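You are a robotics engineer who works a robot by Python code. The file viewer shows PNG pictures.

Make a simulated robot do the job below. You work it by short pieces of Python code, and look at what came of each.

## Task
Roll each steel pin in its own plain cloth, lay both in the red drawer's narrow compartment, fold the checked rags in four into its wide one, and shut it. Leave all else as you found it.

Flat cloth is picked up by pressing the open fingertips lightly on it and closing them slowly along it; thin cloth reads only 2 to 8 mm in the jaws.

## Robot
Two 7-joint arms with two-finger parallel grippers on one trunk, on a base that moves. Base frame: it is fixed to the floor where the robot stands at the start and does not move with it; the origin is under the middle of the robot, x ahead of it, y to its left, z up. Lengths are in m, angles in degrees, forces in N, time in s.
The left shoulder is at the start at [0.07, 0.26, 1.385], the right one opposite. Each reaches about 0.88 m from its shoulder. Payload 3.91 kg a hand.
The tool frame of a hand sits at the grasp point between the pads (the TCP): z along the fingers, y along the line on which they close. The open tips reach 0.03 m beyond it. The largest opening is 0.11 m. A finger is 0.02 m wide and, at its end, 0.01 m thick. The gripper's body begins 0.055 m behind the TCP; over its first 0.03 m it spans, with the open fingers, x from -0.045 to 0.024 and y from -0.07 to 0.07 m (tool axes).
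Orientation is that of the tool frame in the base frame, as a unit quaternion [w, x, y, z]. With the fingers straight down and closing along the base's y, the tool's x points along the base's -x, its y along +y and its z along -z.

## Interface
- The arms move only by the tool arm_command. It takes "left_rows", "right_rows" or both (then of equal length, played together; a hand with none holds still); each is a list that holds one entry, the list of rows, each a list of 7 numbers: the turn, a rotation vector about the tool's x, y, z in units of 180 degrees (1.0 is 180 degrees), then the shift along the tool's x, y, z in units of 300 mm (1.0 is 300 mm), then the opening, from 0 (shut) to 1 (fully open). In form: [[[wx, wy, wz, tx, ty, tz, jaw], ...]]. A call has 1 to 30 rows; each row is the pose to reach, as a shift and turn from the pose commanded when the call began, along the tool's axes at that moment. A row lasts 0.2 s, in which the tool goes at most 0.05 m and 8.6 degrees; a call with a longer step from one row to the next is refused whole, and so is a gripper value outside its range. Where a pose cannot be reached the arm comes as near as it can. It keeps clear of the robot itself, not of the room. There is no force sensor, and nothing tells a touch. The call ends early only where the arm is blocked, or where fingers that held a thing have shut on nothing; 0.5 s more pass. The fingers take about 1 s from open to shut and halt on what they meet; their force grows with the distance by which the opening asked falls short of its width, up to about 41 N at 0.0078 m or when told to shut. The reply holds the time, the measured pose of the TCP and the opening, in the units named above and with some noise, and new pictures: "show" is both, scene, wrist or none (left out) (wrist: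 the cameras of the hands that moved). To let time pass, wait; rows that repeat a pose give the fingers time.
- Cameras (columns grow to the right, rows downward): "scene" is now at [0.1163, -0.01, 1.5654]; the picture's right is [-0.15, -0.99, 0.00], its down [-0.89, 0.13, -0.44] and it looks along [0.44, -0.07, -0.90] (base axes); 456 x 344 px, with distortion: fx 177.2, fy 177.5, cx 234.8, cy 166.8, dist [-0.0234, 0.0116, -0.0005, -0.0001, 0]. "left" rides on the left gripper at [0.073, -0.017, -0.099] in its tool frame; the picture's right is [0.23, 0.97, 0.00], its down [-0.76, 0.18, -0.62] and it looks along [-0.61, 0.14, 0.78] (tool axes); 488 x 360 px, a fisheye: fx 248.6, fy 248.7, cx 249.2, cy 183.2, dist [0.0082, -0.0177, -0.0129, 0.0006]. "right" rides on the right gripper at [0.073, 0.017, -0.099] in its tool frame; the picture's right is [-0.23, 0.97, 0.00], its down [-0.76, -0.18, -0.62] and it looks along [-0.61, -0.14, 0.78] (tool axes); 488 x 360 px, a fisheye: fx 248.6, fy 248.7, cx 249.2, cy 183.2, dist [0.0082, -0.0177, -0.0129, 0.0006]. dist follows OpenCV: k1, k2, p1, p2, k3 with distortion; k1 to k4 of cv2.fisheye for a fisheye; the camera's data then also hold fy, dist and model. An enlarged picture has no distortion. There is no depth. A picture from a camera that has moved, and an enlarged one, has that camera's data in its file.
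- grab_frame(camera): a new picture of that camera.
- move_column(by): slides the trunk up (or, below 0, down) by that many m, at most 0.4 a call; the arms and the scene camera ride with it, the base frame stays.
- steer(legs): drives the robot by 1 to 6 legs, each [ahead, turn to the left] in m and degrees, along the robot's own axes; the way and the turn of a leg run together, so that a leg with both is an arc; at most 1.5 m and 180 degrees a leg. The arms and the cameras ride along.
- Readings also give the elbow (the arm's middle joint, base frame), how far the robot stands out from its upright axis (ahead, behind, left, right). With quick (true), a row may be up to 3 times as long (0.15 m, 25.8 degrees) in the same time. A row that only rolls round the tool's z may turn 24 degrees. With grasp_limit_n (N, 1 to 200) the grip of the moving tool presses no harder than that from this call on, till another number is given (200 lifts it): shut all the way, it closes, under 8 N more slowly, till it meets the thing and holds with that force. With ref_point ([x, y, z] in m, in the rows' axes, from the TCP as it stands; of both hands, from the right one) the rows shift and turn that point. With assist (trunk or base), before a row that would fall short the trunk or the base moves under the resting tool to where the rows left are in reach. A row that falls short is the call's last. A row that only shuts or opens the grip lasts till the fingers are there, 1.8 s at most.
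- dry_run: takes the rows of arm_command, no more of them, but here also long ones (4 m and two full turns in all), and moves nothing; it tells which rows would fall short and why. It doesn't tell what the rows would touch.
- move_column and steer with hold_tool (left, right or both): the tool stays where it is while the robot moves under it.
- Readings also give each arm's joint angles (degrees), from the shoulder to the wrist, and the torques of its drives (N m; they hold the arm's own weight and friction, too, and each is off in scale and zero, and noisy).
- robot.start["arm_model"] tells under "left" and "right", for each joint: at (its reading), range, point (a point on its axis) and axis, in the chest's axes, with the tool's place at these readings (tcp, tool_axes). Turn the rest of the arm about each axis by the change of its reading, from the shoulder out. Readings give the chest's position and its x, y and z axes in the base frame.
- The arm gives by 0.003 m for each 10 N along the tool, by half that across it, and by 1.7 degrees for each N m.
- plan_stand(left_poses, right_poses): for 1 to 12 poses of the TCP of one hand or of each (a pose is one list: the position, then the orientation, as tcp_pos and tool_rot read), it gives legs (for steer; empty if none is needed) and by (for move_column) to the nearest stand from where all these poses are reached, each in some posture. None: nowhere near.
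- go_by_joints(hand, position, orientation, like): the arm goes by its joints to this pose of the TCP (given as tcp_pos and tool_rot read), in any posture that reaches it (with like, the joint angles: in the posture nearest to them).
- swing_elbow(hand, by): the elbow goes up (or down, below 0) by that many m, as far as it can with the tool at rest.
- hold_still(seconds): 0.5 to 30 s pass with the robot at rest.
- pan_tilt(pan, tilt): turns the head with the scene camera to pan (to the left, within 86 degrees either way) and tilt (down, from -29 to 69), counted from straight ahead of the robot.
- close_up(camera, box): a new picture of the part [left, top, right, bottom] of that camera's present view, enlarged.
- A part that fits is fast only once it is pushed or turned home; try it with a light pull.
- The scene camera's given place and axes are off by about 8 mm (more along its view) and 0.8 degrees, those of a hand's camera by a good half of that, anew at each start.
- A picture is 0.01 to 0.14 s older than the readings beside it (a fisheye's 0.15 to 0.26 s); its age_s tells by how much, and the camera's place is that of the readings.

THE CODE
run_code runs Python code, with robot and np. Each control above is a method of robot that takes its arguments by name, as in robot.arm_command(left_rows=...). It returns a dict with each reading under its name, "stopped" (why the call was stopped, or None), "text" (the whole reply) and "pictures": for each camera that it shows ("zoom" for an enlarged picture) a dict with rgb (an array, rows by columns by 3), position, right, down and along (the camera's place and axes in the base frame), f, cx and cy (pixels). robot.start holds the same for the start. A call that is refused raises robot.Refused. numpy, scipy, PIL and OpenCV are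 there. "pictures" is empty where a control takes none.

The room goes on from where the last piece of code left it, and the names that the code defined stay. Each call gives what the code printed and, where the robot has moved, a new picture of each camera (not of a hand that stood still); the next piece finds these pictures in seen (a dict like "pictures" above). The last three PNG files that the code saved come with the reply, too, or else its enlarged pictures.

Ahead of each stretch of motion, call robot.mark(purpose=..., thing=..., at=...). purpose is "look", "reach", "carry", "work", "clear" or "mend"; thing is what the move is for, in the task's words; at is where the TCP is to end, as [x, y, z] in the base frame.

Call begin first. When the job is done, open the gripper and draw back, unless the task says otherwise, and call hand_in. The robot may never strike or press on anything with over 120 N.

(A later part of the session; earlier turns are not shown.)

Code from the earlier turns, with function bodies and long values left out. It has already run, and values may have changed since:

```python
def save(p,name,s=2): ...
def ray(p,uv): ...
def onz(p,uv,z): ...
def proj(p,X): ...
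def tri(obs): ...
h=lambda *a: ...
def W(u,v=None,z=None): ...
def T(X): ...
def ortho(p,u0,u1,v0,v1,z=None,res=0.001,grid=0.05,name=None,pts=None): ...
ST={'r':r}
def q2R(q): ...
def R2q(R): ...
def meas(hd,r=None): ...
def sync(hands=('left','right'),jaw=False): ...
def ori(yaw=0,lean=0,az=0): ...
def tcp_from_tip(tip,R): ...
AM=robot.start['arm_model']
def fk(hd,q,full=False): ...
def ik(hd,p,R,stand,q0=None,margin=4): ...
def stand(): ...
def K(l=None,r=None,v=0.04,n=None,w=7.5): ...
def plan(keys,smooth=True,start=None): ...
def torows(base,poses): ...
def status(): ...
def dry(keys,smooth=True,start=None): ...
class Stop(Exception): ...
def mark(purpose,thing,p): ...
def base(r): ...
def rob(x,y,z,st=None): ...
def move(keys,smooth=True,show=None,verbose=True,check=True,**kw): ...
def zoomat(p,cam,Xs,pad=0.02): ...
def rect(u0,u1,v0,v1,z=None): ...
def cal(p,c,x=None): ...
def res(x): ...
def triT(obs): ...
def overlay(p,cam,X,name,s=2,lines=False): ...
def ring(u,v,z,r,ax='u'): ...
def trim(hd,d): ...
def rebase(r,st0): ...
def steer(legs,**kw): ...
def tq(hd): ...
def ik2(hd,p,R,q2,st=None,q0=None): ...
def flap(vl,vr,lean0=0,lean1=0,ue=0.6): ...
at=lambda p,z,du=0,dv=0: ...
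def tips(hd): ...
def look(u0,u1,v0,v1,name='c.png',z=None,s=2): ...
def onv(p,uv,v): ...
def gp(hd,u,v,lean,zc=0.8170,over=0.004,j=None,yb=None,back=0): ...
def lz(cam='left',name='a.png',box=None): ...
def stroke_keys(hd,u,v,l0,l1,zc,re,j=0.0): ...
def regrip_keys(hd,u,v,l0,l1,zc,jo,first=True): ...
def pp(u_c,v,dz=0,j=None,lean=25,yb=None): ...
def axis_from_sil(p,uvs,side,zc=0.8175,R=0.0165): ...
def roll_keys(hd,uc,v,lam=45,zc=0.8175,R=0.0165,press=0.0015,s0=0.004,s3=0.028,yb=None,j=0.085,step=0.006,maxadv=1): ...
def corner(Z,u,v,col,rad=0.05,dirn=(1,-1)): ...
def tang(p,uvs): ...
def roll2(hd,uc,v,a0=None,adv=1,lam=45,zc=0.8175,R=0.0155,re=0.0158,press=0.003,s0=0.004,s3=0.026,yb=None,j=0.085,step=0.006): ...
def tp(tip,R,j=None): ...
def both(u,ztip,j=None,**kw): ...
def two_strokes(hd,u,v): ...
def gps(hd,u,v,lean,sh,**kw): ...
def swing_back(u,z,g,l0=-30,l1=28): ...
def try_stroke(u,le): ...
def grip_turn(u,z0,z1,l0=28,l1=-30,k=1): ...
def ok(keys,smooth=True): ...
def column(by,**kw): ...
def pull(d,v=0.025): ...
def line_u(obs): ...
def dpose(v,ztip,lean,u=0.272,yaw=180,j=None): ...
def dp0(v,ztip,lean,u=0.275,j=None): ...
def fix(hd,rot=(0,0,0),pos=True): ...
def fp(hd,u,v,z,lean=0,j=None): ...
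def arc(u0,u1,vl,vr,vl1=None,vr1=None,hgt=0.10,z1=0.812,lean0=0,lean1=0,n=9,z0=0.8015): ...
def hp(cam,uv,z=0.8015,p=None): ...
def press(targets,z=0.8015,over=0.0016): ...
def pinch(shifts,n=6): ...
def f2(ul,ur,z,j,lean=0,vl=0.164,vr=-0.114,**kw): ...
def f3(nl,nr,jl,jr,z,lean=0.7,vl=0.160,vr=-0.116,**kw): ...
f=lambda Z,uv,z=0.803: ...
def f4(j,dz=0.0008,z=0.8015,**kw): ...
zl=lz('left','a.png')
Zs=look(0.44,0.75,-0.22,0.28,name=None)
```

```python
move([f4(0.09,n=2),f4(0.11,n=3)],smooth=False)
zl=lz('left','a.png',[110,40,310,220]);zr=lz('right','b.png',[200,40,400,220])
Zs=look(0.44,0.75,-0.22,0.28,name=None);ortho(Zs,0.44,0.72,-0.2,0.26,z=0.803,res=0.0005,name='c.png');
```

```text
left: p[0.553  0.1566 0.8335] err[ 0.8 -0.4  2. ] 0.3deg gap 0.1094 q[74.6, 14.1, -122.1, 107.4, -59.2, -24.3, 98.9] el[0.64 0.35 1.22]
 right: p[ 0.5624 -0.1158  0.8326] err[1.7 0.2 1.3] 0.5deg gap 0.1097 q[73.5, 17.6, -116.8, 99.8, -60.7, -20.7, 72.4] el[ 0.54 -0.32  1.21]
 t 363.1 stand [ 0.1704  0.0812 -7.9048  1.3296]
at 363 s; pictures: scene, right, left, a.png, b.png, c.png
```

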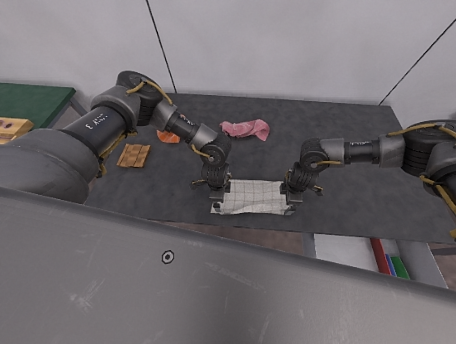

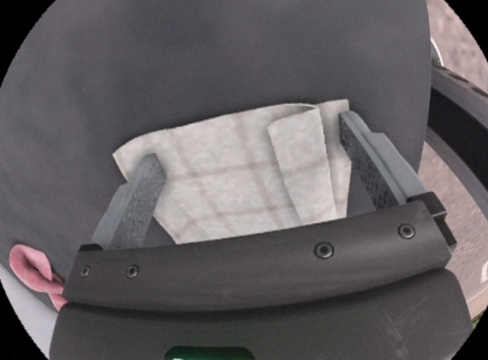

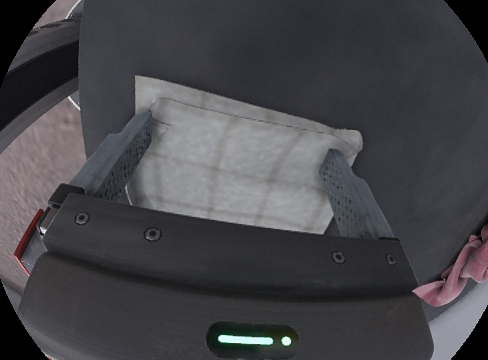

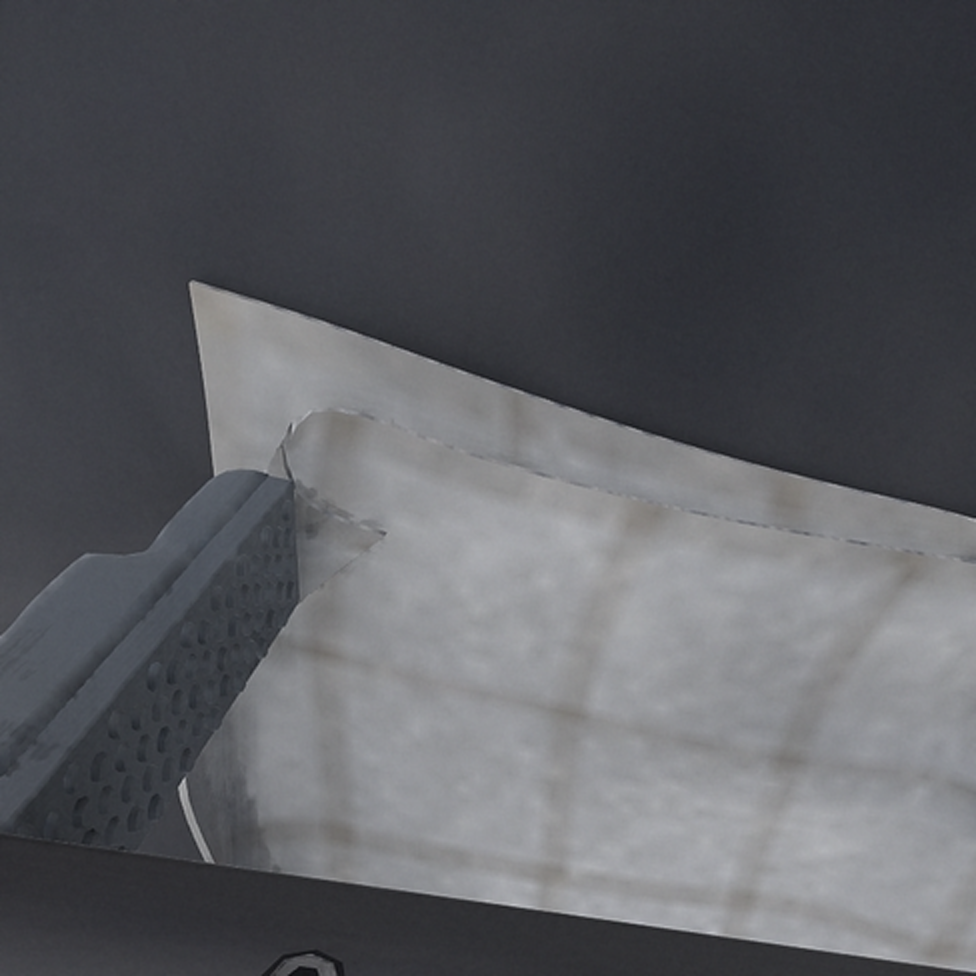

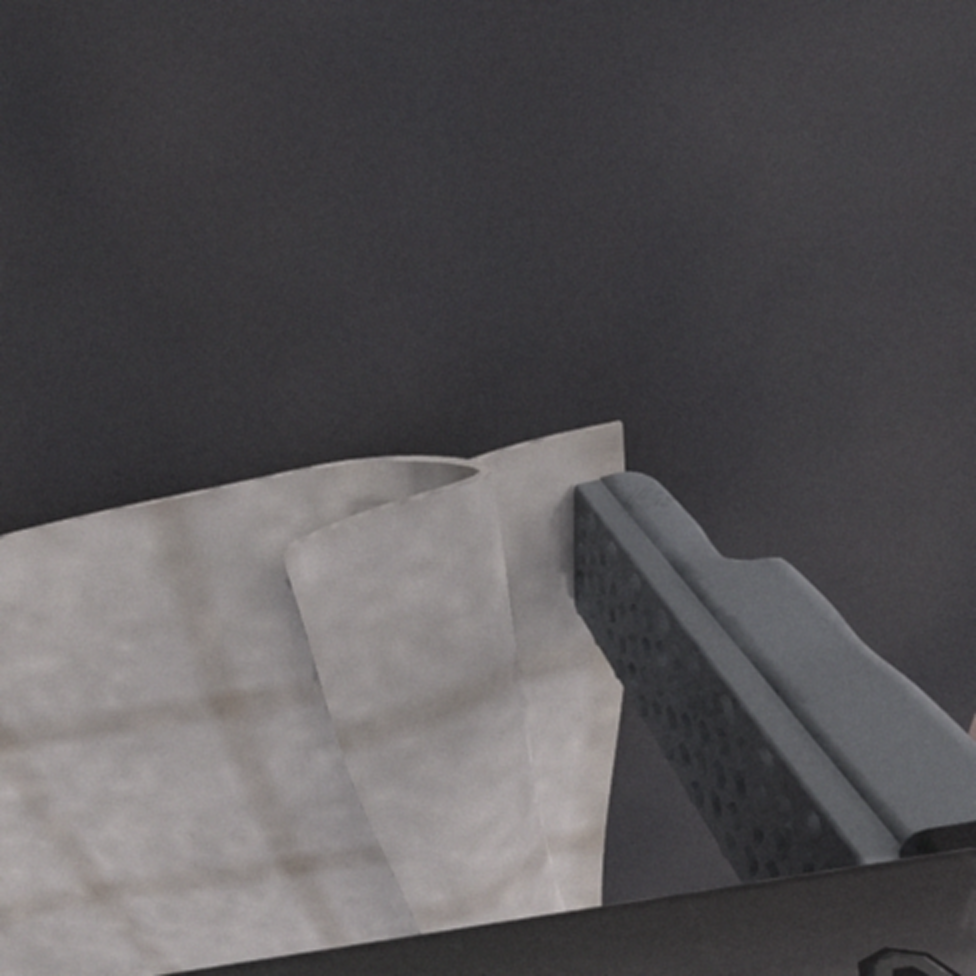

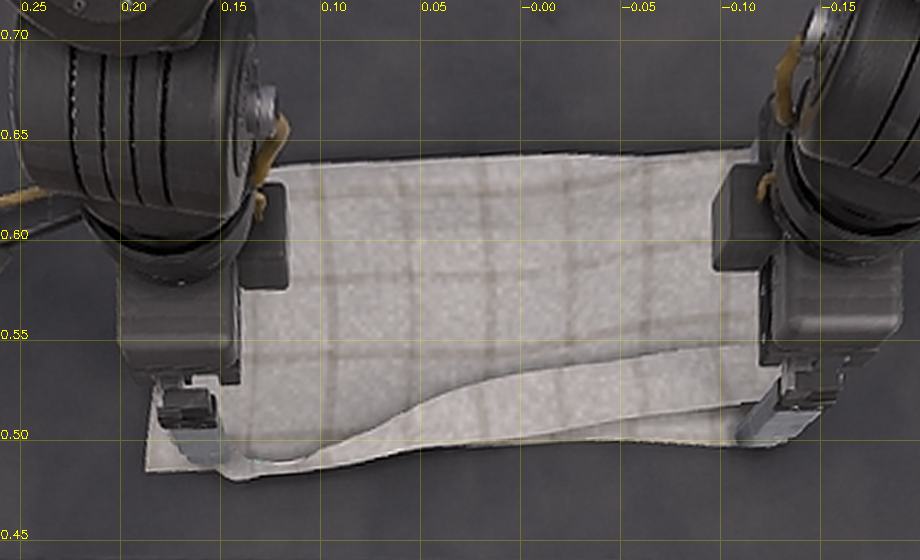

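```python
for nm,uv in [('hem',(288,550)),('hem1',(340,745)),('crease',(482,468)),('crease1',(520,680)),('bot',(620,422))]:
    print('R',nm,f(zr,uv))
def f5(j,dz=0.0003,z=0.8008,far=0.563,**kw):
    le=-np.degrees(np.arctan(dz/(j+0.01)))
    return K(r=fp('right',far-j/2,-0.114,z,le,j),**kw)
move([K(r=fp('right',0.5605,-0.116,0.822,0,0.11),n=2),f5(0.016,z=0.826,n=5),f5(0.016,z=0.826,n=1),f5(0.016,z=0.808,n=2),f5(0.016,n=2)],smooth=False)
zr=lz('right','b.png',[180,60,340,200])
```

```text
R hem [[ 0.5481 -0.1252  0.803 ]]
R hem1 [[ 0.546  -0.0878  0.803 ]]
R crease [[ 0.5197 -0.1311  0.803 ]]
R crease1 [[ 0.5157 -0.0942  0.803 ]]
R bot [[ 0.5014 -0.1331  0.803 ]]
 left: p[0.5522 0.1566 0.8336] err[ 0.  -0.4  2.1] 0.2deg gap 0.1094 q[74.7, 14.1, -122.0, 107.6, -59.4, -24.2, 99.2] el[0.64 0.35 1.21]
 right: p[ 0.5562 -0.1146  0.833 ] err[ 0.9 -0.6  2.2] 0.3deg gap 0.0164 q[73.9, 17.3, -117.3, 100.6, -61.0, -20.0, 73.5] el[ 0.54 -0.32  1.21]
 t 366.2 stand [ 0.1698  0.0811 -7.9102  1.3283]
at 366 s; pictures: scene, right, b.png
```

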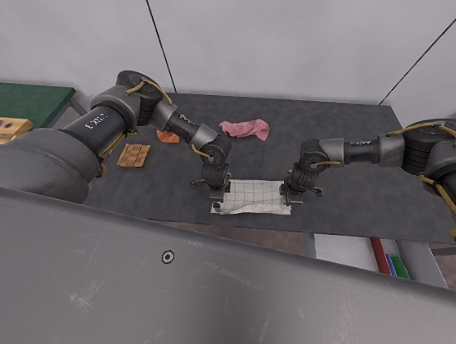

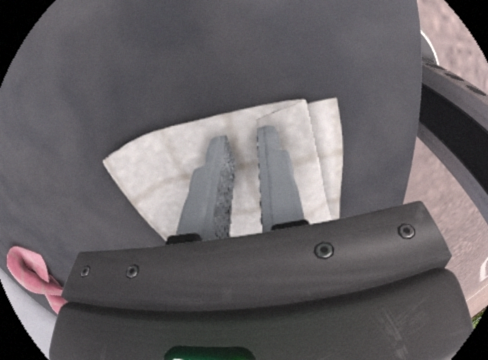

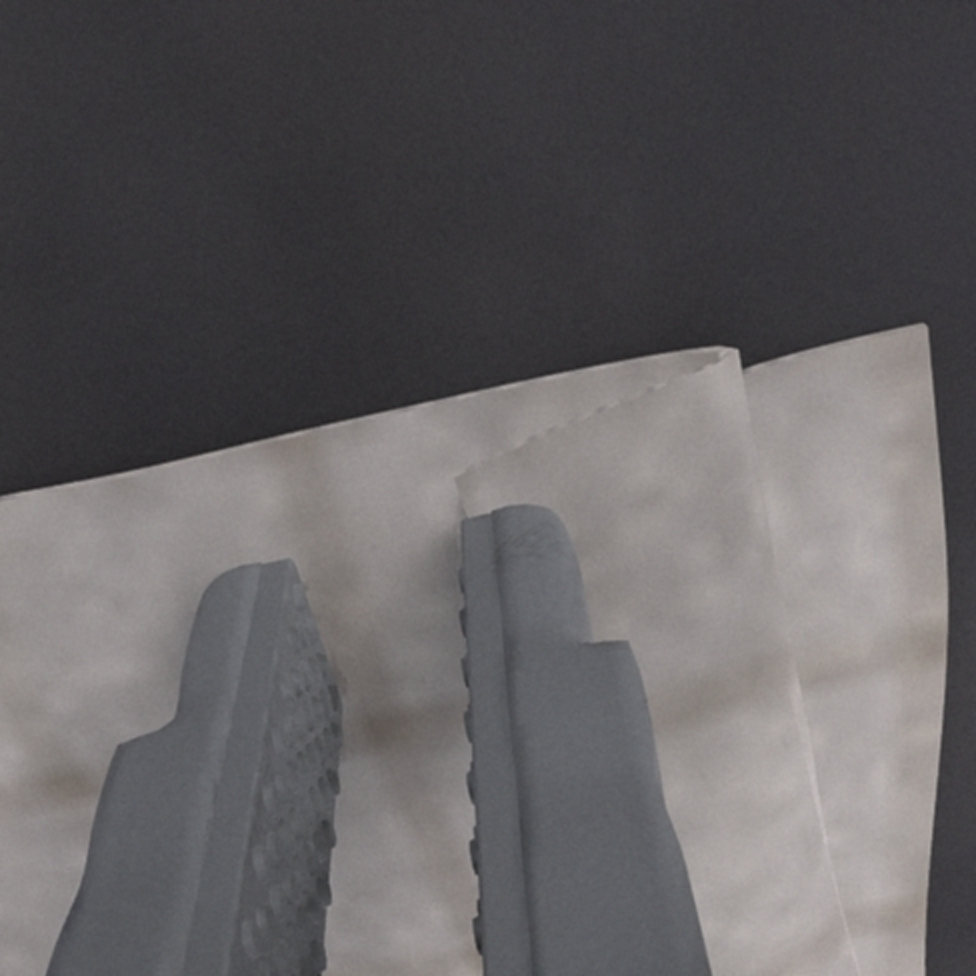

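```python
move([f5(0.03,n=2),f5(0.05,dz=0.0,n=3),f5(0.07,dz=-0.0003,z=0.8004,n=3)],smooth=False)
zr=lz('right','b.png',[200,40,400,220])
Zs=look(0.44,0.75,-0.22,0.28,name=None);ortho(Zs,0.44,0.72,-0.2,0.26,z=0.803,res=0.0005,name='c.png');
```

```text
left: p[0.5523 0.1564 0.8336] err[ 0.1 -0.6  2.1] 0.2deg gap 0.1094 q[74.7, 14.1, -122.0, 107.7, -59.4, -24.2, 99.1] el[0.64 0.35 1.21]
 right: p[ 0.5299 -0.1135  0.8332] err[2.  0.5 2.8] 0.2deg gap 0.0701 q[72.8, 18.2, -117.6, 106.2, -61.8, -24.6, 77.8] el[ 0.54 -0.33  1.2 ]
 t 368.1 stand [ 0.1702  0.0813 -7.9102  1.3282]
at 368 s; pictures: scene, right, b.png, c.png
```

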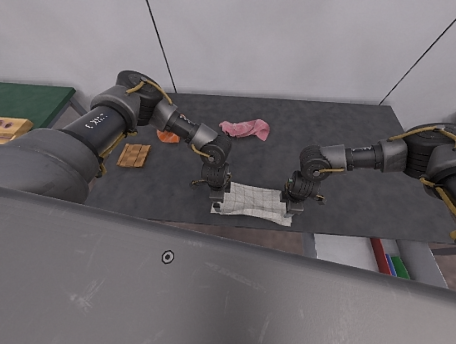

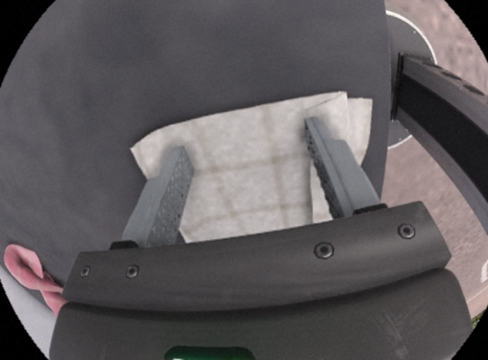

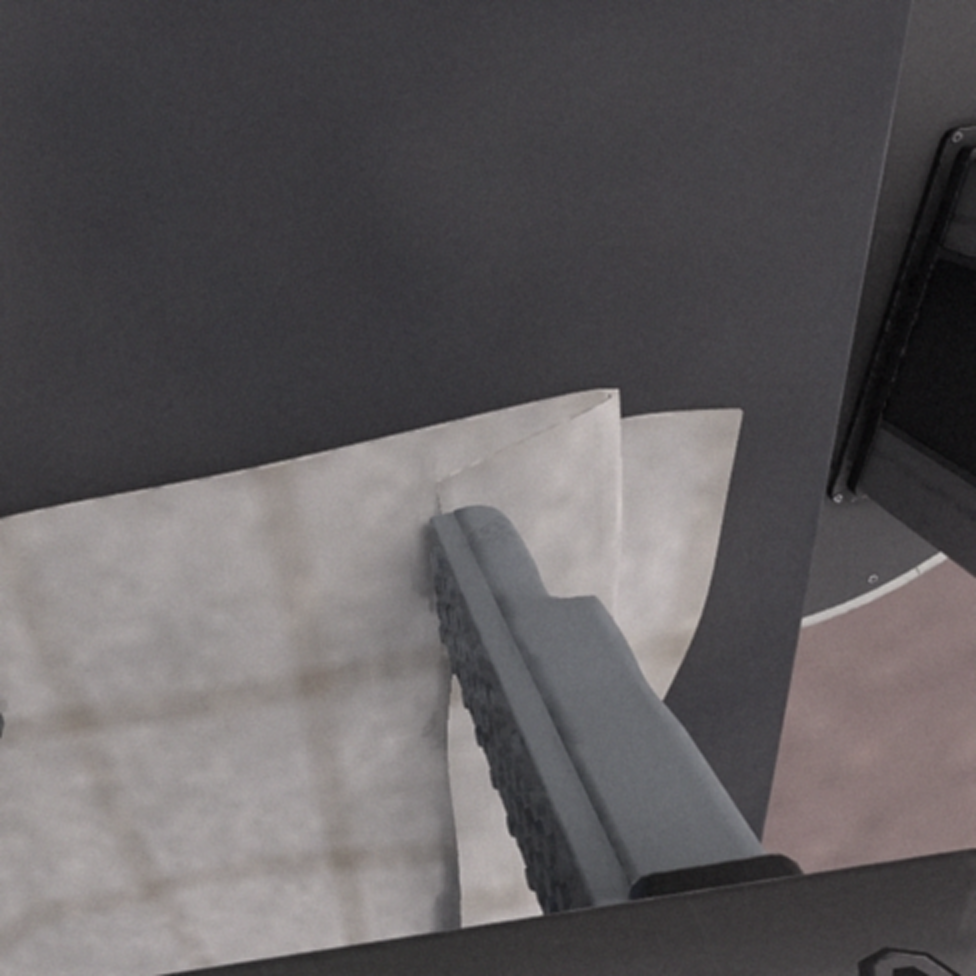

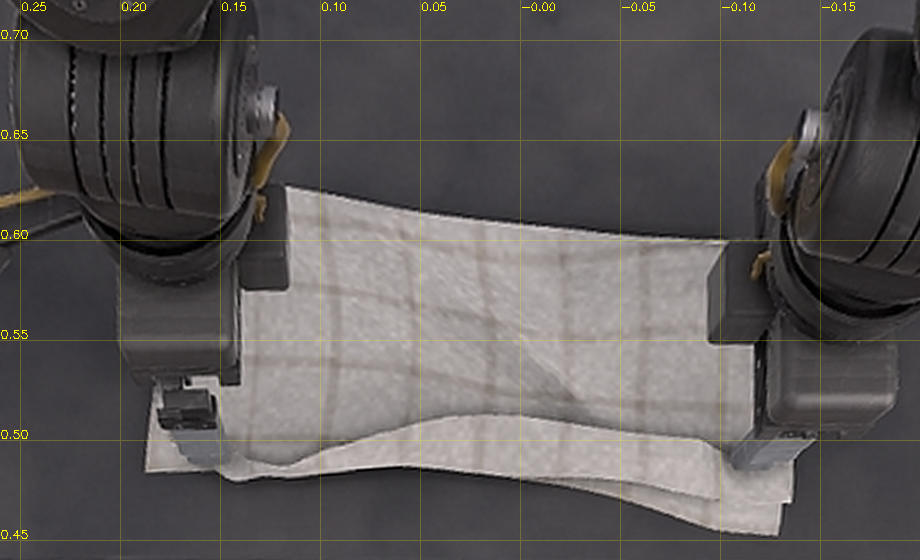

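```python
move([f5(0.05,dz=-0.0002,z=0.8006,n=2),f5(0.03,dz=0,n=2),f5(0.016,dz=0,n=2),f5(0.016,dz=0.0009,z=0.8008,n=2),f5(0.03,dz=0.0009,n=2),f5(0.045,dz=0.0009,n=2)],smooth=False)
zr=lz('right','b.png',[200,40,400,220])
Zs=look(0.44,0.75,-0.22,0.28,name=None);ortho(Zs,0.44,0.72,-0.2,0.26,z=0.803,res=0.0005,name='c.png');
```

```text
left: p[0.552  0.1564 0.8336] err[-0.2 -0.6  2.1] 0.2deg gap 0.1094 q[74.7, 14.1, -122.0, 107.7, -59.3, -24.2, 99.1] el[0.64 0.35 1.21]
 right: p[ 0.5428 -0.1138  0.833 ] err[1.8 0.2 2.2] 0.2deg gap 0.045 q[73.5, 17.5, -117.7, 103.1, -61.3, -21.6, 75.8] el[ 0.54 -0.32  1.21]
 t 371.0 stand [ 0.17    0.0811 -7.9048  1.3286]
at 371 s; pictures: scene, right, b.png, c.png
```

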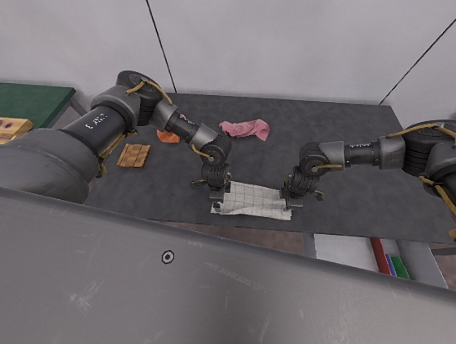

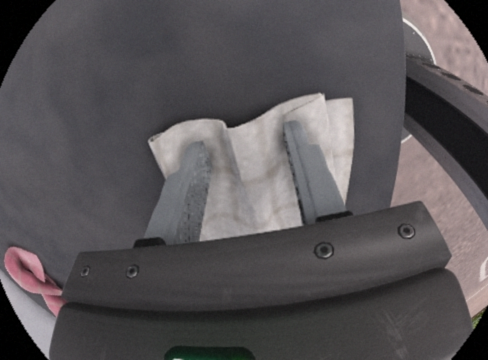

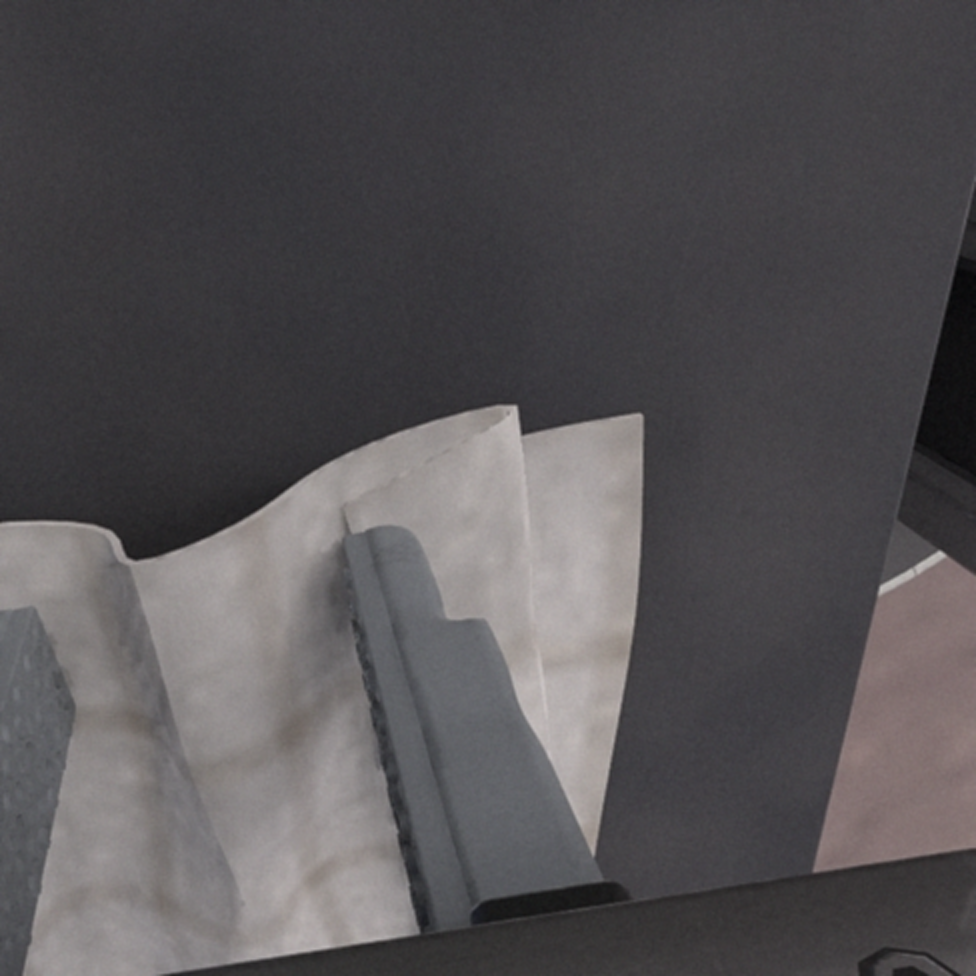

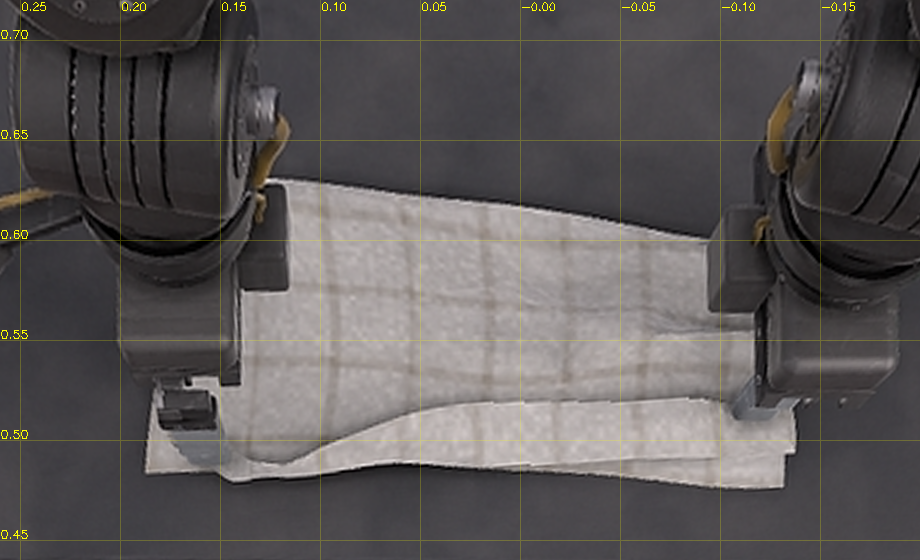

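```python
def f6(j,dz=0.0007,z=0.8004,near=0.519,**kw):
    le=-np.degrees(np.arctan(dz/(j+0.01)))
    return K(r=fp('right',near+j/2,-0.114,z,le,j),**kw)
move([f6(0.07,dz=0.0008,n=3),f6(0.09,dz=0.0007,n=3),f6(0.11,dz=0.0006,n=3)],smooth=False)
zr=lz('right','b.png',[200,40,400,220])
Zs=look(0.44,0.75,-0.22,0.28,name=None);ortho(Zs,0.44,0.72,-0.2,0.26,z=0.803,res=0.0005,name='c.png');
```

```text
left: p[0.552  0.1565 0.8337] err[-0.2 -0.5  2.2] 0.2deg gap 0.1094 q[74.7, 14.1, -122.0, 107.6, -59.3, -24.2, 99.1] el[0.64 0.35 1.21]
 right: p[ 0.5743 -0.114   0.8323] err[0.2 0.  1.9] 0.5deg gap 0.1097 q[74.0, 16.6, -116.8, 97.4, -60.5, -19.2, 71.6] el[ 0.54 -0.32  1.21]
 t 373.3 stand [ 0.1695  0.0813 -7.9048  1.3286]
at 374 s; pictures: scene, right, b.png, c.png
```

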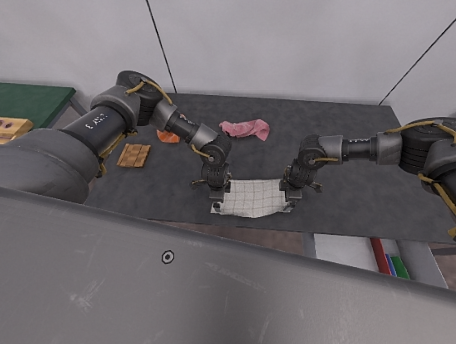

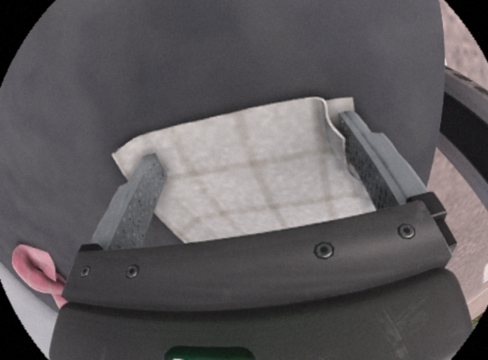

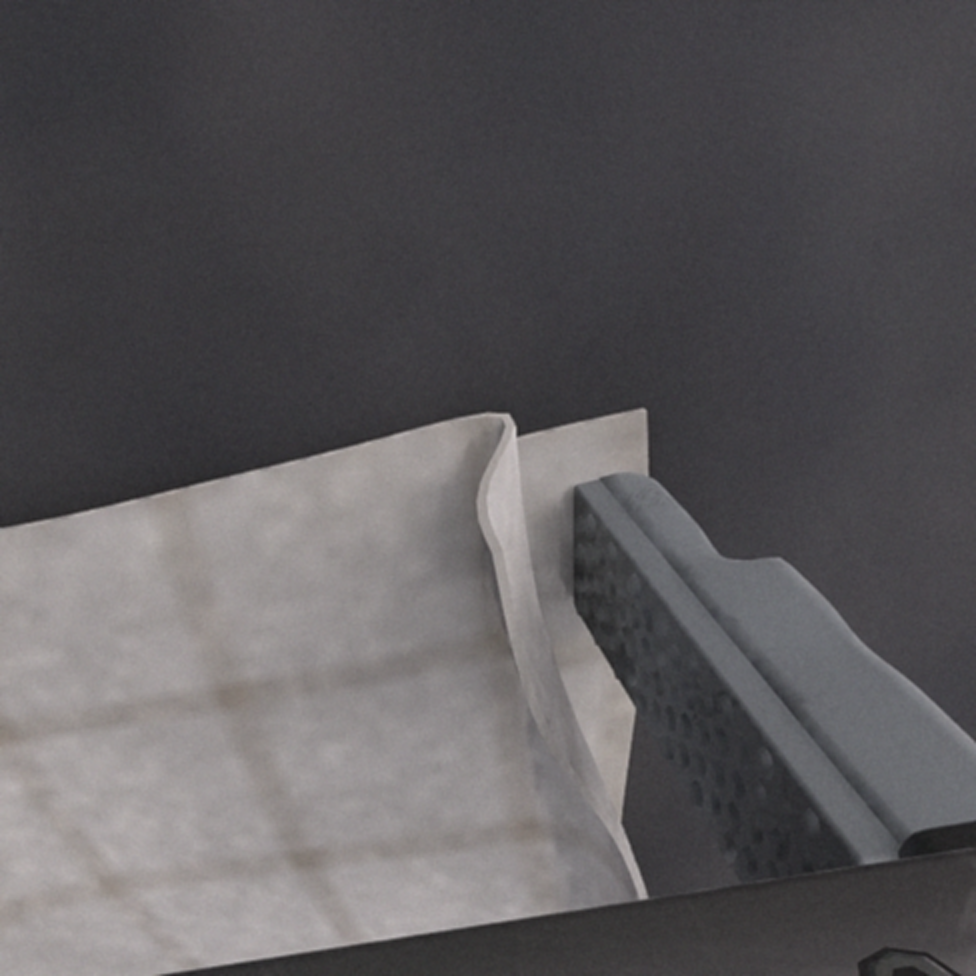

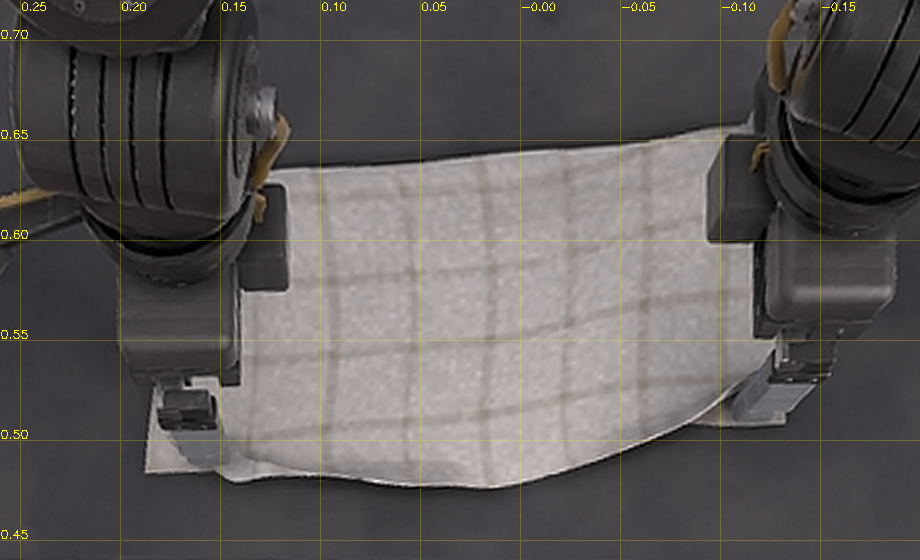

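```python
move([K(l=fp('left',0.547,0.157,0.809,0,0.11),r=fp('right',0.572,-0.114,0.809,0,0.11),n=2)],smooth=False)
zl=lz('left','a.png',[110,40,310,220]);zr=lz('right','b.png',[200,40,400,220])
Zs=look(0.44,0.75,-0.22,0.28,name=None);ortho(Zs,0.44,0.72,-0.2,0.26,z=0.803,res=0.0005,name='c.png');
```

```text
left: p[0.5466 0.1563 0.8384] err[-0.4 -0.7 -0.6] 0.3deg gap 0.1097 q[74.9, 13.8, -122.0, 109.5, -60.4, -25.3, 101.4] el[0.64 0.34 1.22]
 right: p[ 0.5727 -0.1141  0.8383] err[ 0.7 -0.1 -0.7] 0.2deg gap 0.11 q[74.6, 16.9, -116.4, 98.8, -61.4, -19.2, 72.7] el[ 0.54 -0.32  1.22]
 t 375.0 stand [ 0.1707  0.0809 -7.9048  1.3285]
at 375 s; pictures: scene, right, left, a.png, b.png, c.png
```

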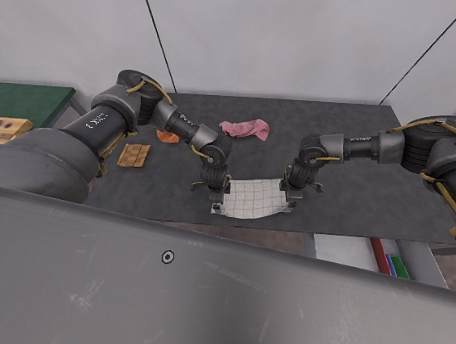

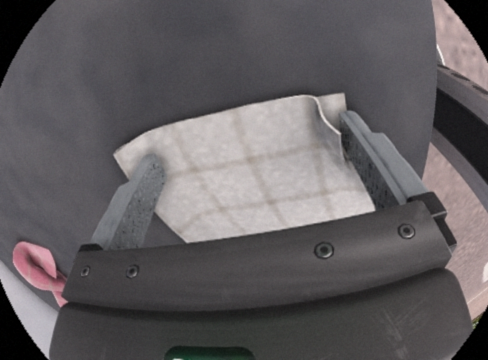

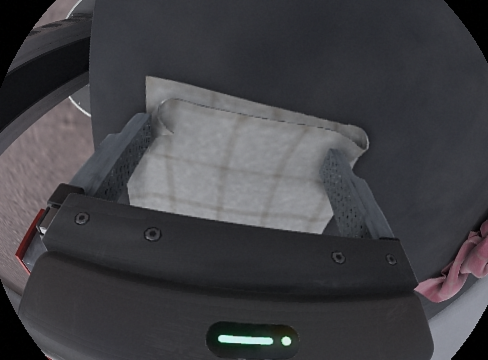

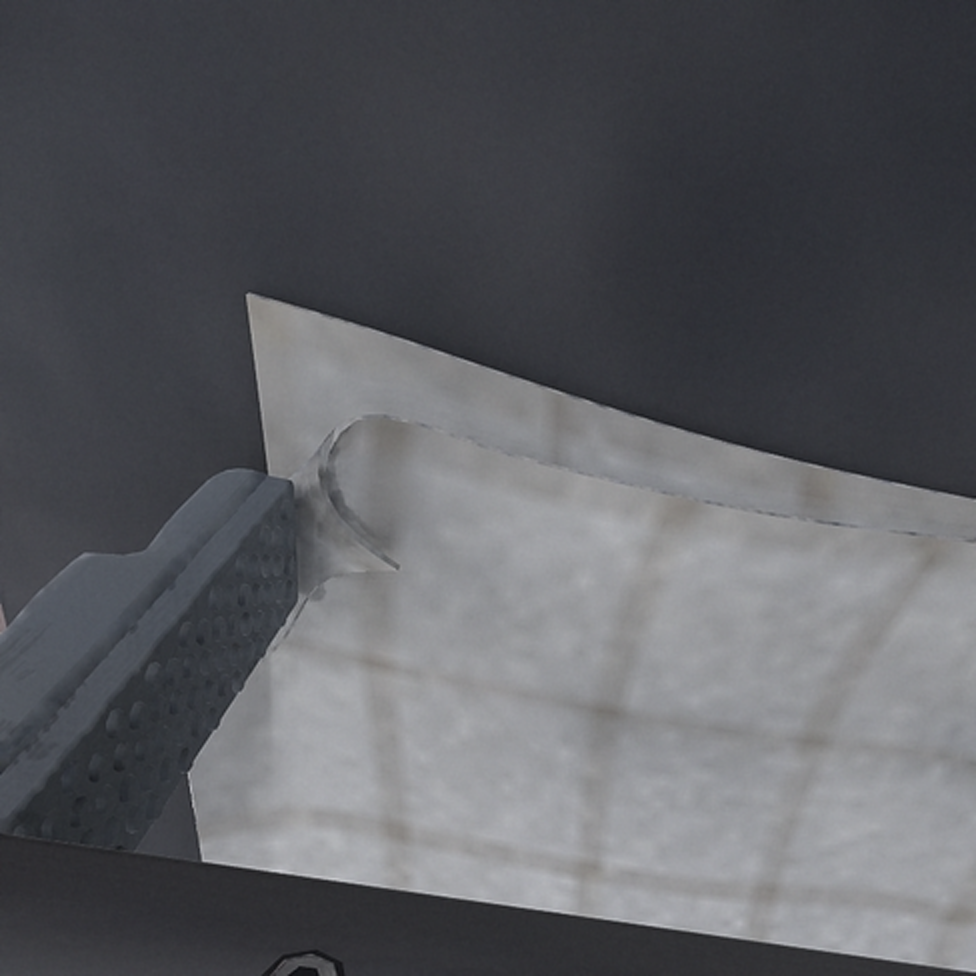

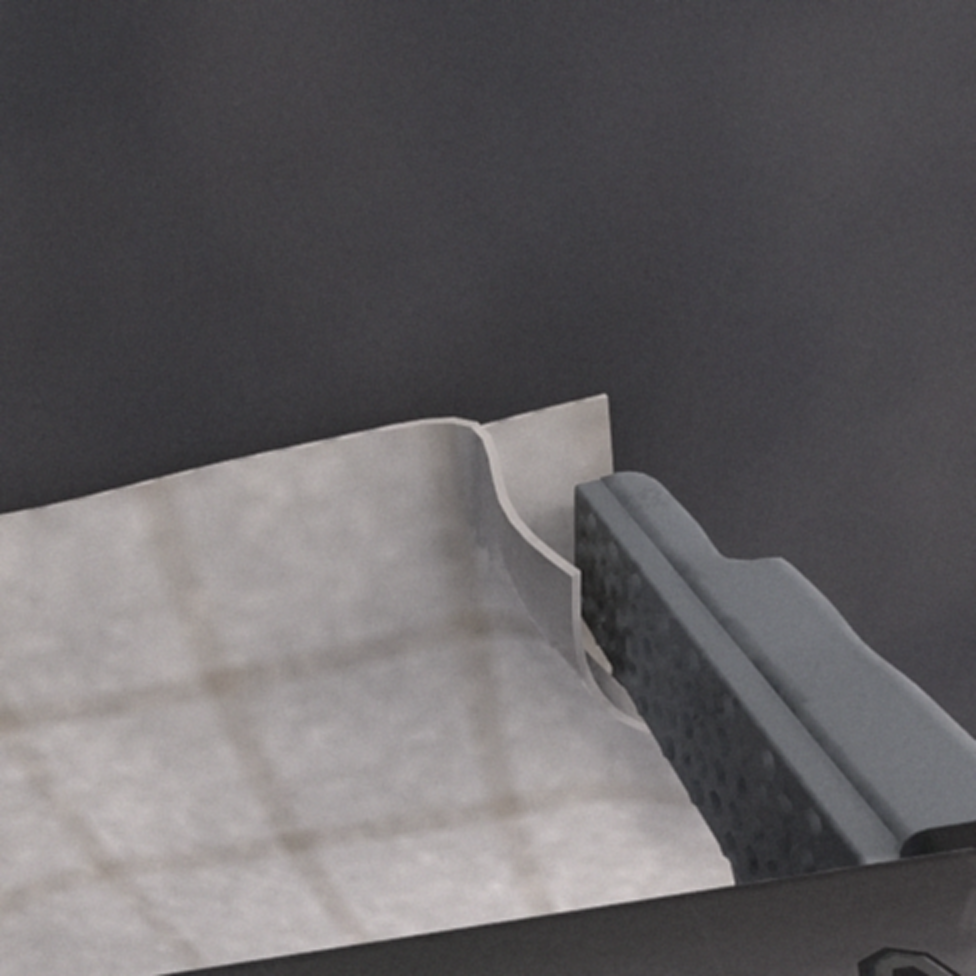

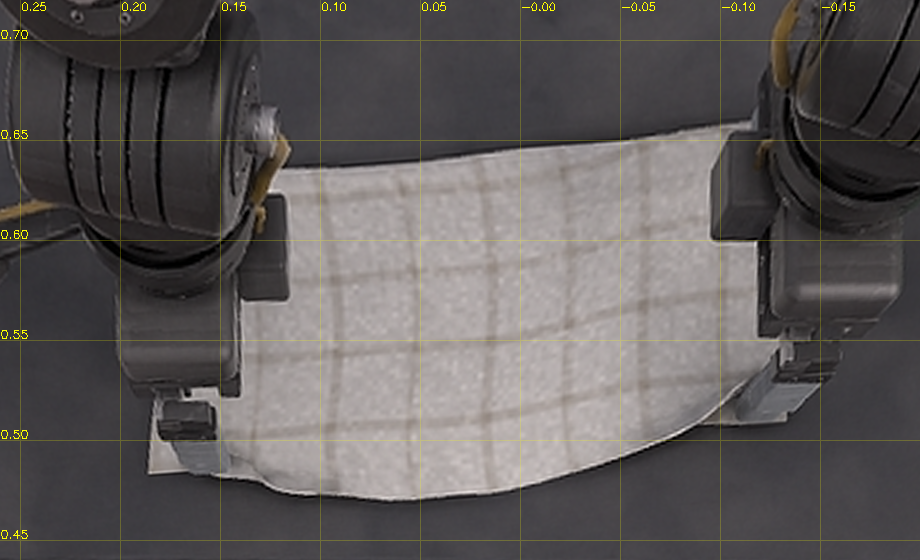

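```python
for hd in ('left','right'): print(hd,np.array(AM[hd]['range']).tolist())
st=stand();ql=ST['r']['left_joint angles'];qr=ST['r']['right_joint angles']
for nm,hd,p,yaw,q in [('Lfar','left',(0.625,0.032),-175,ql),('Rnear','right',(0.505,0.021),5,qr),('Lnear','left',(0.505,0.021),5,ql),('Rfar','right',(0.625,0.032),185,qr)]:
    for z in (0.8315,1.02):
        for dq in (90,-90):
            q0=np.array(q,float);q0[6]+=dq
            print(nm,z,dq,ik(hd,(p[0],p[1],z),ori(yaw),st,q0))
print('drawer')
for cz in (1.33,1.25,1.18):
  for hdg in (-70,-80):
    s2=(st[0],st[1],hdg,cz)
    for v,z in ((-0.50,0.85),(-0.31,0.68),(-0.48,0.68),(-0.31,0.85)):
        print(cz,hdg,v,z,'L',ik('left',(0.32,v,z),ori(-180),s2,ql),'R',ik('right',(0.20,v,z),ori(0),s2,qr))
```

```text
left [[-66.0, 170.0], [-23.0, 147.0], [-147.0, 147.0], [2.0, 144.0], [-84.0, 84.0], [-115.0, 115.0], [-172.0, 172.0]]
right [[-66.0, 170.0], [-23.0, 147.0], [-147.0, 147.0], [2.0, 144.0], [-84.0, 84.0], [-115.0, 115.0], [-172.0, 172.0]]
Lfar 0.8315 90 (array([  86.,  -12., -143.,   82.,  -38.,    3.,   21.]), 0.0, 0.0, array([0.622, 0.18 , 1.281]))
Lfar 0.8315 -90 (array([  75.,   -3., -118.,   78.,  -60.,   -9.,    5.]), 0.0, 0.0, array([0.626, 0.234, 1.216]))
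Lfar 1.02 90 (array([ 104.,   -2., -119.,  101.,  -58.,    8.,   25.]), 0.0, 0.0, array([0.636, 0.237, 1.403]))
Lfar 1.02 -90 (array([  95.,    1., -106.,   99.,  -73.,    2.,   20.]), 0.0, 0.0, array([0.647, 0.256, 1.353]))
Rnear 0.8315 90 (array([  59.,    3., -100.,   96.,  -80.,  -31.,  168.]), 0.0054, 2.2, array([ 0.524, -0.219,  1.128]))
Rnear 0.8315 -90 (array([  59.,    3., -100.,   96.,  -80.,  -31.,  168.]), 0.0054, 2.2, array([ 0.524, -0.219,  1.128]))
Rnear 1.02 90 (array([ 84.,   6., -95., 110., -80.,   1., 168.]), 0.0369, 16.9, array([ 0.576, -0.247,  1.284]))
Rnear 1.02 -90 (array([ 84.,   6., -95., 110., -80.,   1., 168.]), 0.0369, 16.9, array([ 0.576, -0.247,  1.284]))
Lnear 0.8315 90 (array([ 43.,   6., -79.,  89., -80., -43., 168.]), 0.0308, 11.3, array([0.539, 0.3  , 1.057]))
Lnear 0.8315 -90 (array([  84.,  -18., -139.,   98.,  -44.,  -12., -144.]), 0.0, 0.0, array([0.604, 0.149, 1.268]))
Lnear 1.02 90 (array([ 78.,   6., -90.,  96., -80.,   4., 168.]), 0.0692, 31.0, array([0.644, 0.284, 1.247]))
Lnear 1.02 -90 (array([ 103.,   -9., -114.,  118.,  -62.,   -0., -132.]), 0.0, 0.0, array([0.622, 0.191, 1.398]))
Rfar 0.8315 90 (array([  23.,  -11.,  -49.,   76.,   49., -104.,  168.]), 0.0, 0.0, array([ 0.376, -0.115,  0.998]))
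Rfar 0.8315 -90 (array([  67.,   -4., -103.,   70.,  -71.,  -18.,  -29.]), 0.0, 0.0, array([ 0.552, -0.176,  1.176]))
Rfar 1.02 90 (array([  27.,   -6.,  -49.,  102.,   48., -111.,  168.]), 0.0544, 20.6, array([ 0.398, -0.148,  1.005]))
Rfar 1.02 -90 (array([  93.,   -2., -103.,   94.,  -76.,    2.,   -7.]), 0.0, 0.0, array([ 0.583, -0.193,  1.341]))
drawer
1.33 -70 -0.5 0.85 L (array([  74.,  -19., -124.,   33.,  -55.,   13.,   42.]), 0.0167, 5.8, array([ 0.414, -0.258,  1.219])) R (array([  76.,   15., -112.,   70.,  -62.,   -4.,   76.]), 0.0, 0.0, array([ 0.005, -0.435,  1.229]))
1.33 -70 -0.31 0.68 L (array([  49.,   -6., -105.,   47.,  -54.,  -23.,   31.]), 0.0, 0.0, array([ 0.466, -0.179,  1.078])) R (array([  53.,    9., -117.,   73.,  -48.,  -26.,   83.]), 0.0, 0.0, array([ 0.019, -0.362,  1.092]))
1.33 -70 -0.48 0.68 L (array([ 40., -19., -31.,  16., -10., -50., -66.]), 0.0437, 8.5, array([ 0.394, -0.177,  1.079])) R (array([  56.,   -1., -122.,   28.,  -45.,    7.,   62.]), 0.0, 0.0, array([ 0.083, -0.349,  1.105]))
1.33 -70 -0.31 0.85 L (array([  74.,   -2., -114.,   87.,  -65.,  -14.,   69.]), 0.0, 0.0, array([ 0.522, -0.248,  1.216])) R (array([  71.,   14., -112.,  106.,  -69.,  -25.,  111.]), 0.0, 0.0, array([ 0.012, -0.424,  1.198]))
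1.33 -80 -0.5 0.85 L (array([  77.,  -10., -128.,   40.,  -56.,   17.,   50.]), 0.0, 0.0, array([ 0.41 , -0.308,  1.23 ])) R (array([  76.,   -2., -116.,   52.,  -61.,    4.,   68.]), 0.0, 0.0, array([ 0.027, -0.384,  1.226]))
1.33 -80 -0.31 0.68 L (array([  58.,    1., -127.,   65.,  -44.,  -15.,   59.]), 0.0, 0.0, array([ 0.474, -0.253,  1.115])) R (array([  53.,   -2., -118.,   62.,  -50.,  -21.,   75.]), 0.0, 0.0, array([ 0.015, -0.316,  1.092]))
1.33 -80 -0.48 0.68 L (array([  54.,  -16., -143.,   13.,  -36.,   21.,   49.]), 0.0252, 6.3, array([ 0.366, -0.235,  1.099])) R (array([ 42., -15., -16.,  10.,  -0., -53., -58.]), 0.0044, 0.9, array([ 0.075, -0.276,  1.079]))
1.33 -80 -0.31 0.85 L (array([  79.,    7., -122.,   99.,  -59.,  -16.,   81.]), 0.0, 0.0, array([ 0.52 , -0.302,  1.239])) R (array([  70.,    4., -110.,   96.,  -71.,  -22.,  102.]), 0.0, 0.0, array([-0.009, -0.381,  1.193]))
1.25 -70 -0.5 0.85 L (array([  83.,  -19., -119.,   38.,  -64.,   16.,   43.]), 0.0082, 3.0, array([ 0.417, -0.27 ,  1.192])) R (array([  84.,   19., -109.,   81.,  -69.,   -2.,   83.]), 0.0, 0.0, array([-0.012, -0.448,  1.202]))
1.25 -70 -0.31 0.68 L (array([  62.,   -3., -113.,   70.,  -61.,  -20.,   54.]), 0.0, 0.0, array([ 0.504, -0.218,  1.06 ])) R (array([  61.,   13., -114.,   90.,  -59.,  -28.,   96.]), 0.0, 0.0, array([ 0.009, -0.396,  1.059]))
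1.25 -70 -0.48 0.68 L (array([ 45., -19., -30.,  21., -21., -63., -56.]), 0.0146, 3.6, array([ 0.401, -0.194,  1.019])) R (array([  67.,   10., -115.,   58.,  -53.,   -5.,   71.]), 0.0, 0.0, array([ 0.028, -0.408,  1.088]))
1.25 -70 -0.31 0.85 L (array([  87.,   -2., -115.,   99.,  -66.,   -7.,   80.]), 0.0, 0.0, array([ 0.526, -0.264,  1.216])) R (array([  83.,   13., -112.,  117.,  -72.,  -17.,  123.]), 0.0, 0.0, array([ 0.022, -0.442,  1.191]))
1.25 -80 -0.5 0.85 L (array([  87.,   -5., -122.,   56.,  -61.,   15.,   56.]), 0.0, 0.0, array([ 0.444, -0.321,  1.215])) R (array([  84.,    3., -110.,   65.,  -69.,    3.,   74.]), 0.0, 0.0, array([ 0.003, -0.401,  1.199]))
1.25 -80 -0.31 0.68 L (array([  68.,    4., -125.,   83.,  -51.,  -18.,   69.]), 0.0, 0.0, array([ 0.503, -0.282,  1.092])) R (array([  62.,    2., -114.,   80.,  -60.,  -24.,   88.]), 0.0, 0.0, array([-0.003, -0.353,  1.059]))
1.25 -80 -0.48 0.68 L (array([  62.,  -18., -143.,   16.,  -47.,   28.,   49.]), 0.0006, 0.2, array([ 0.358, -0.263,  1.063])) R (array([  66.,   -8., -125.,   37.,  -52.,    8.,   65.]), 0.0, 0.0, array([ 0.06 , -0.347,  1.084]))
1.25 -80 -0.31 0.85 L (array([  87.,    8., -116.,  109.,  -65.,  -11.,   89.]), 0.0, 0.0, array([ 0.531, -0.309,  1.217])) R (array([  82.,    4., -109.,  107.,  -74.,  -14.,  113.]), 0.0, 0.0, array([-0.004, -0.401,  1.185]))
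1.18 -70 -0.5 0.85 L (array([  91.,  -19., -119.,   42.,  -69.,   22.,   45.]), 0.0039, 1.5, array([ 0.418, -0.275,  1.173])) R (array([  91.,   20., -106.,   87.,  -74.,    2.,   87.]), 0.0, 0.0, array([-0.021, -0.452,  1.179]))
1.18 -70 -0.31 0.68 L (array([  68.,   -1., -107.,   82.,  -70.,  -20.,   63.]), 0.0, 0.0, array([ 0.525, -0.232,  1.027])) R (array([  68.,   14., -111.,  103.,  -68.,  -26.,  107.]), 0.0, 0.0, array([ 0.008, -0.418,  1.03 ]))
1.18 -70 -0.48 0.68 L (array([  71.,  -19., -121.,   32.,  -57.,   10.,   39.]), 0.0124, 4.3, array([ 0.411, -0.252,  1.053])) R (array([  74.,   15., -112.,   72.,  -60.,   -7.,   78.]), 0.0, 0.0, array([ 0.004, -0.431,  1.064]))
1.18 -70 -0.31 0.85 L (array([  95.,   -1., -110.,  105.,  -69.,   -1.,   85.]), 0.0, 0.0, array([ 0.534, -0.263,  1.2  ])) R (array([  93.,   13., -109.,  125.,  -73.,   -8.,  130.]), 0.0, 0.0, array([ 0.024, -0.446,  1.188]))
1.18 -80 -0.5 0.85 L (array([  94.,   -3., -117.,   63.,  -67.,   16.,   58.]), 0.0, 0.0, array([ 0.46 , -0.322,  1.193])) R (array([  91.,    5., -107.,   71.,  -74.,    6.,   77.]), 0.0, 0.0, array([-0.008, -0.407,  1.176]))
1.18 -80 -0.31 0.68 L (array([  76.,    6., -122.,   95.,  -58.,  -17.,   78.]), 0.0, 0.0, array([ 0.518, -0.298,  1.072])) R (array([  68.,    4., -110.,   93.,  -69.,  -23.,   99.]), 0.0, 0.0, array([-0.009, -0.376,  1.03 ]))
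1.18 -80 -0.48 0.68 L (array([  76.,   -8., -128.,   47.,  -54.,   13.,   53.]), 0.0, 0.0, array([ 0.425, -0.306,  1.073])) R (array([  74.,   -1., -115.,   55.,  -61.,   -0.,   70.]), 0.0, 0.0, array([ 0.021, -0.381,  1.061]))
1.18 -80 -0.31 0.85 L (array([  95.,    9., -112.,  116.,  -69.,   -4.,   95.]), 0.0, 0.0, array([ 0.537, -0.309,  1.203])) R (array([  91.,    4., -105.,  115.,  -76.,   -6.,  120.]), 0.0, 0.0, array([-0.004, -0.406,  1.177]))
at 375 s; pictures: none, as the robot has not moved
```

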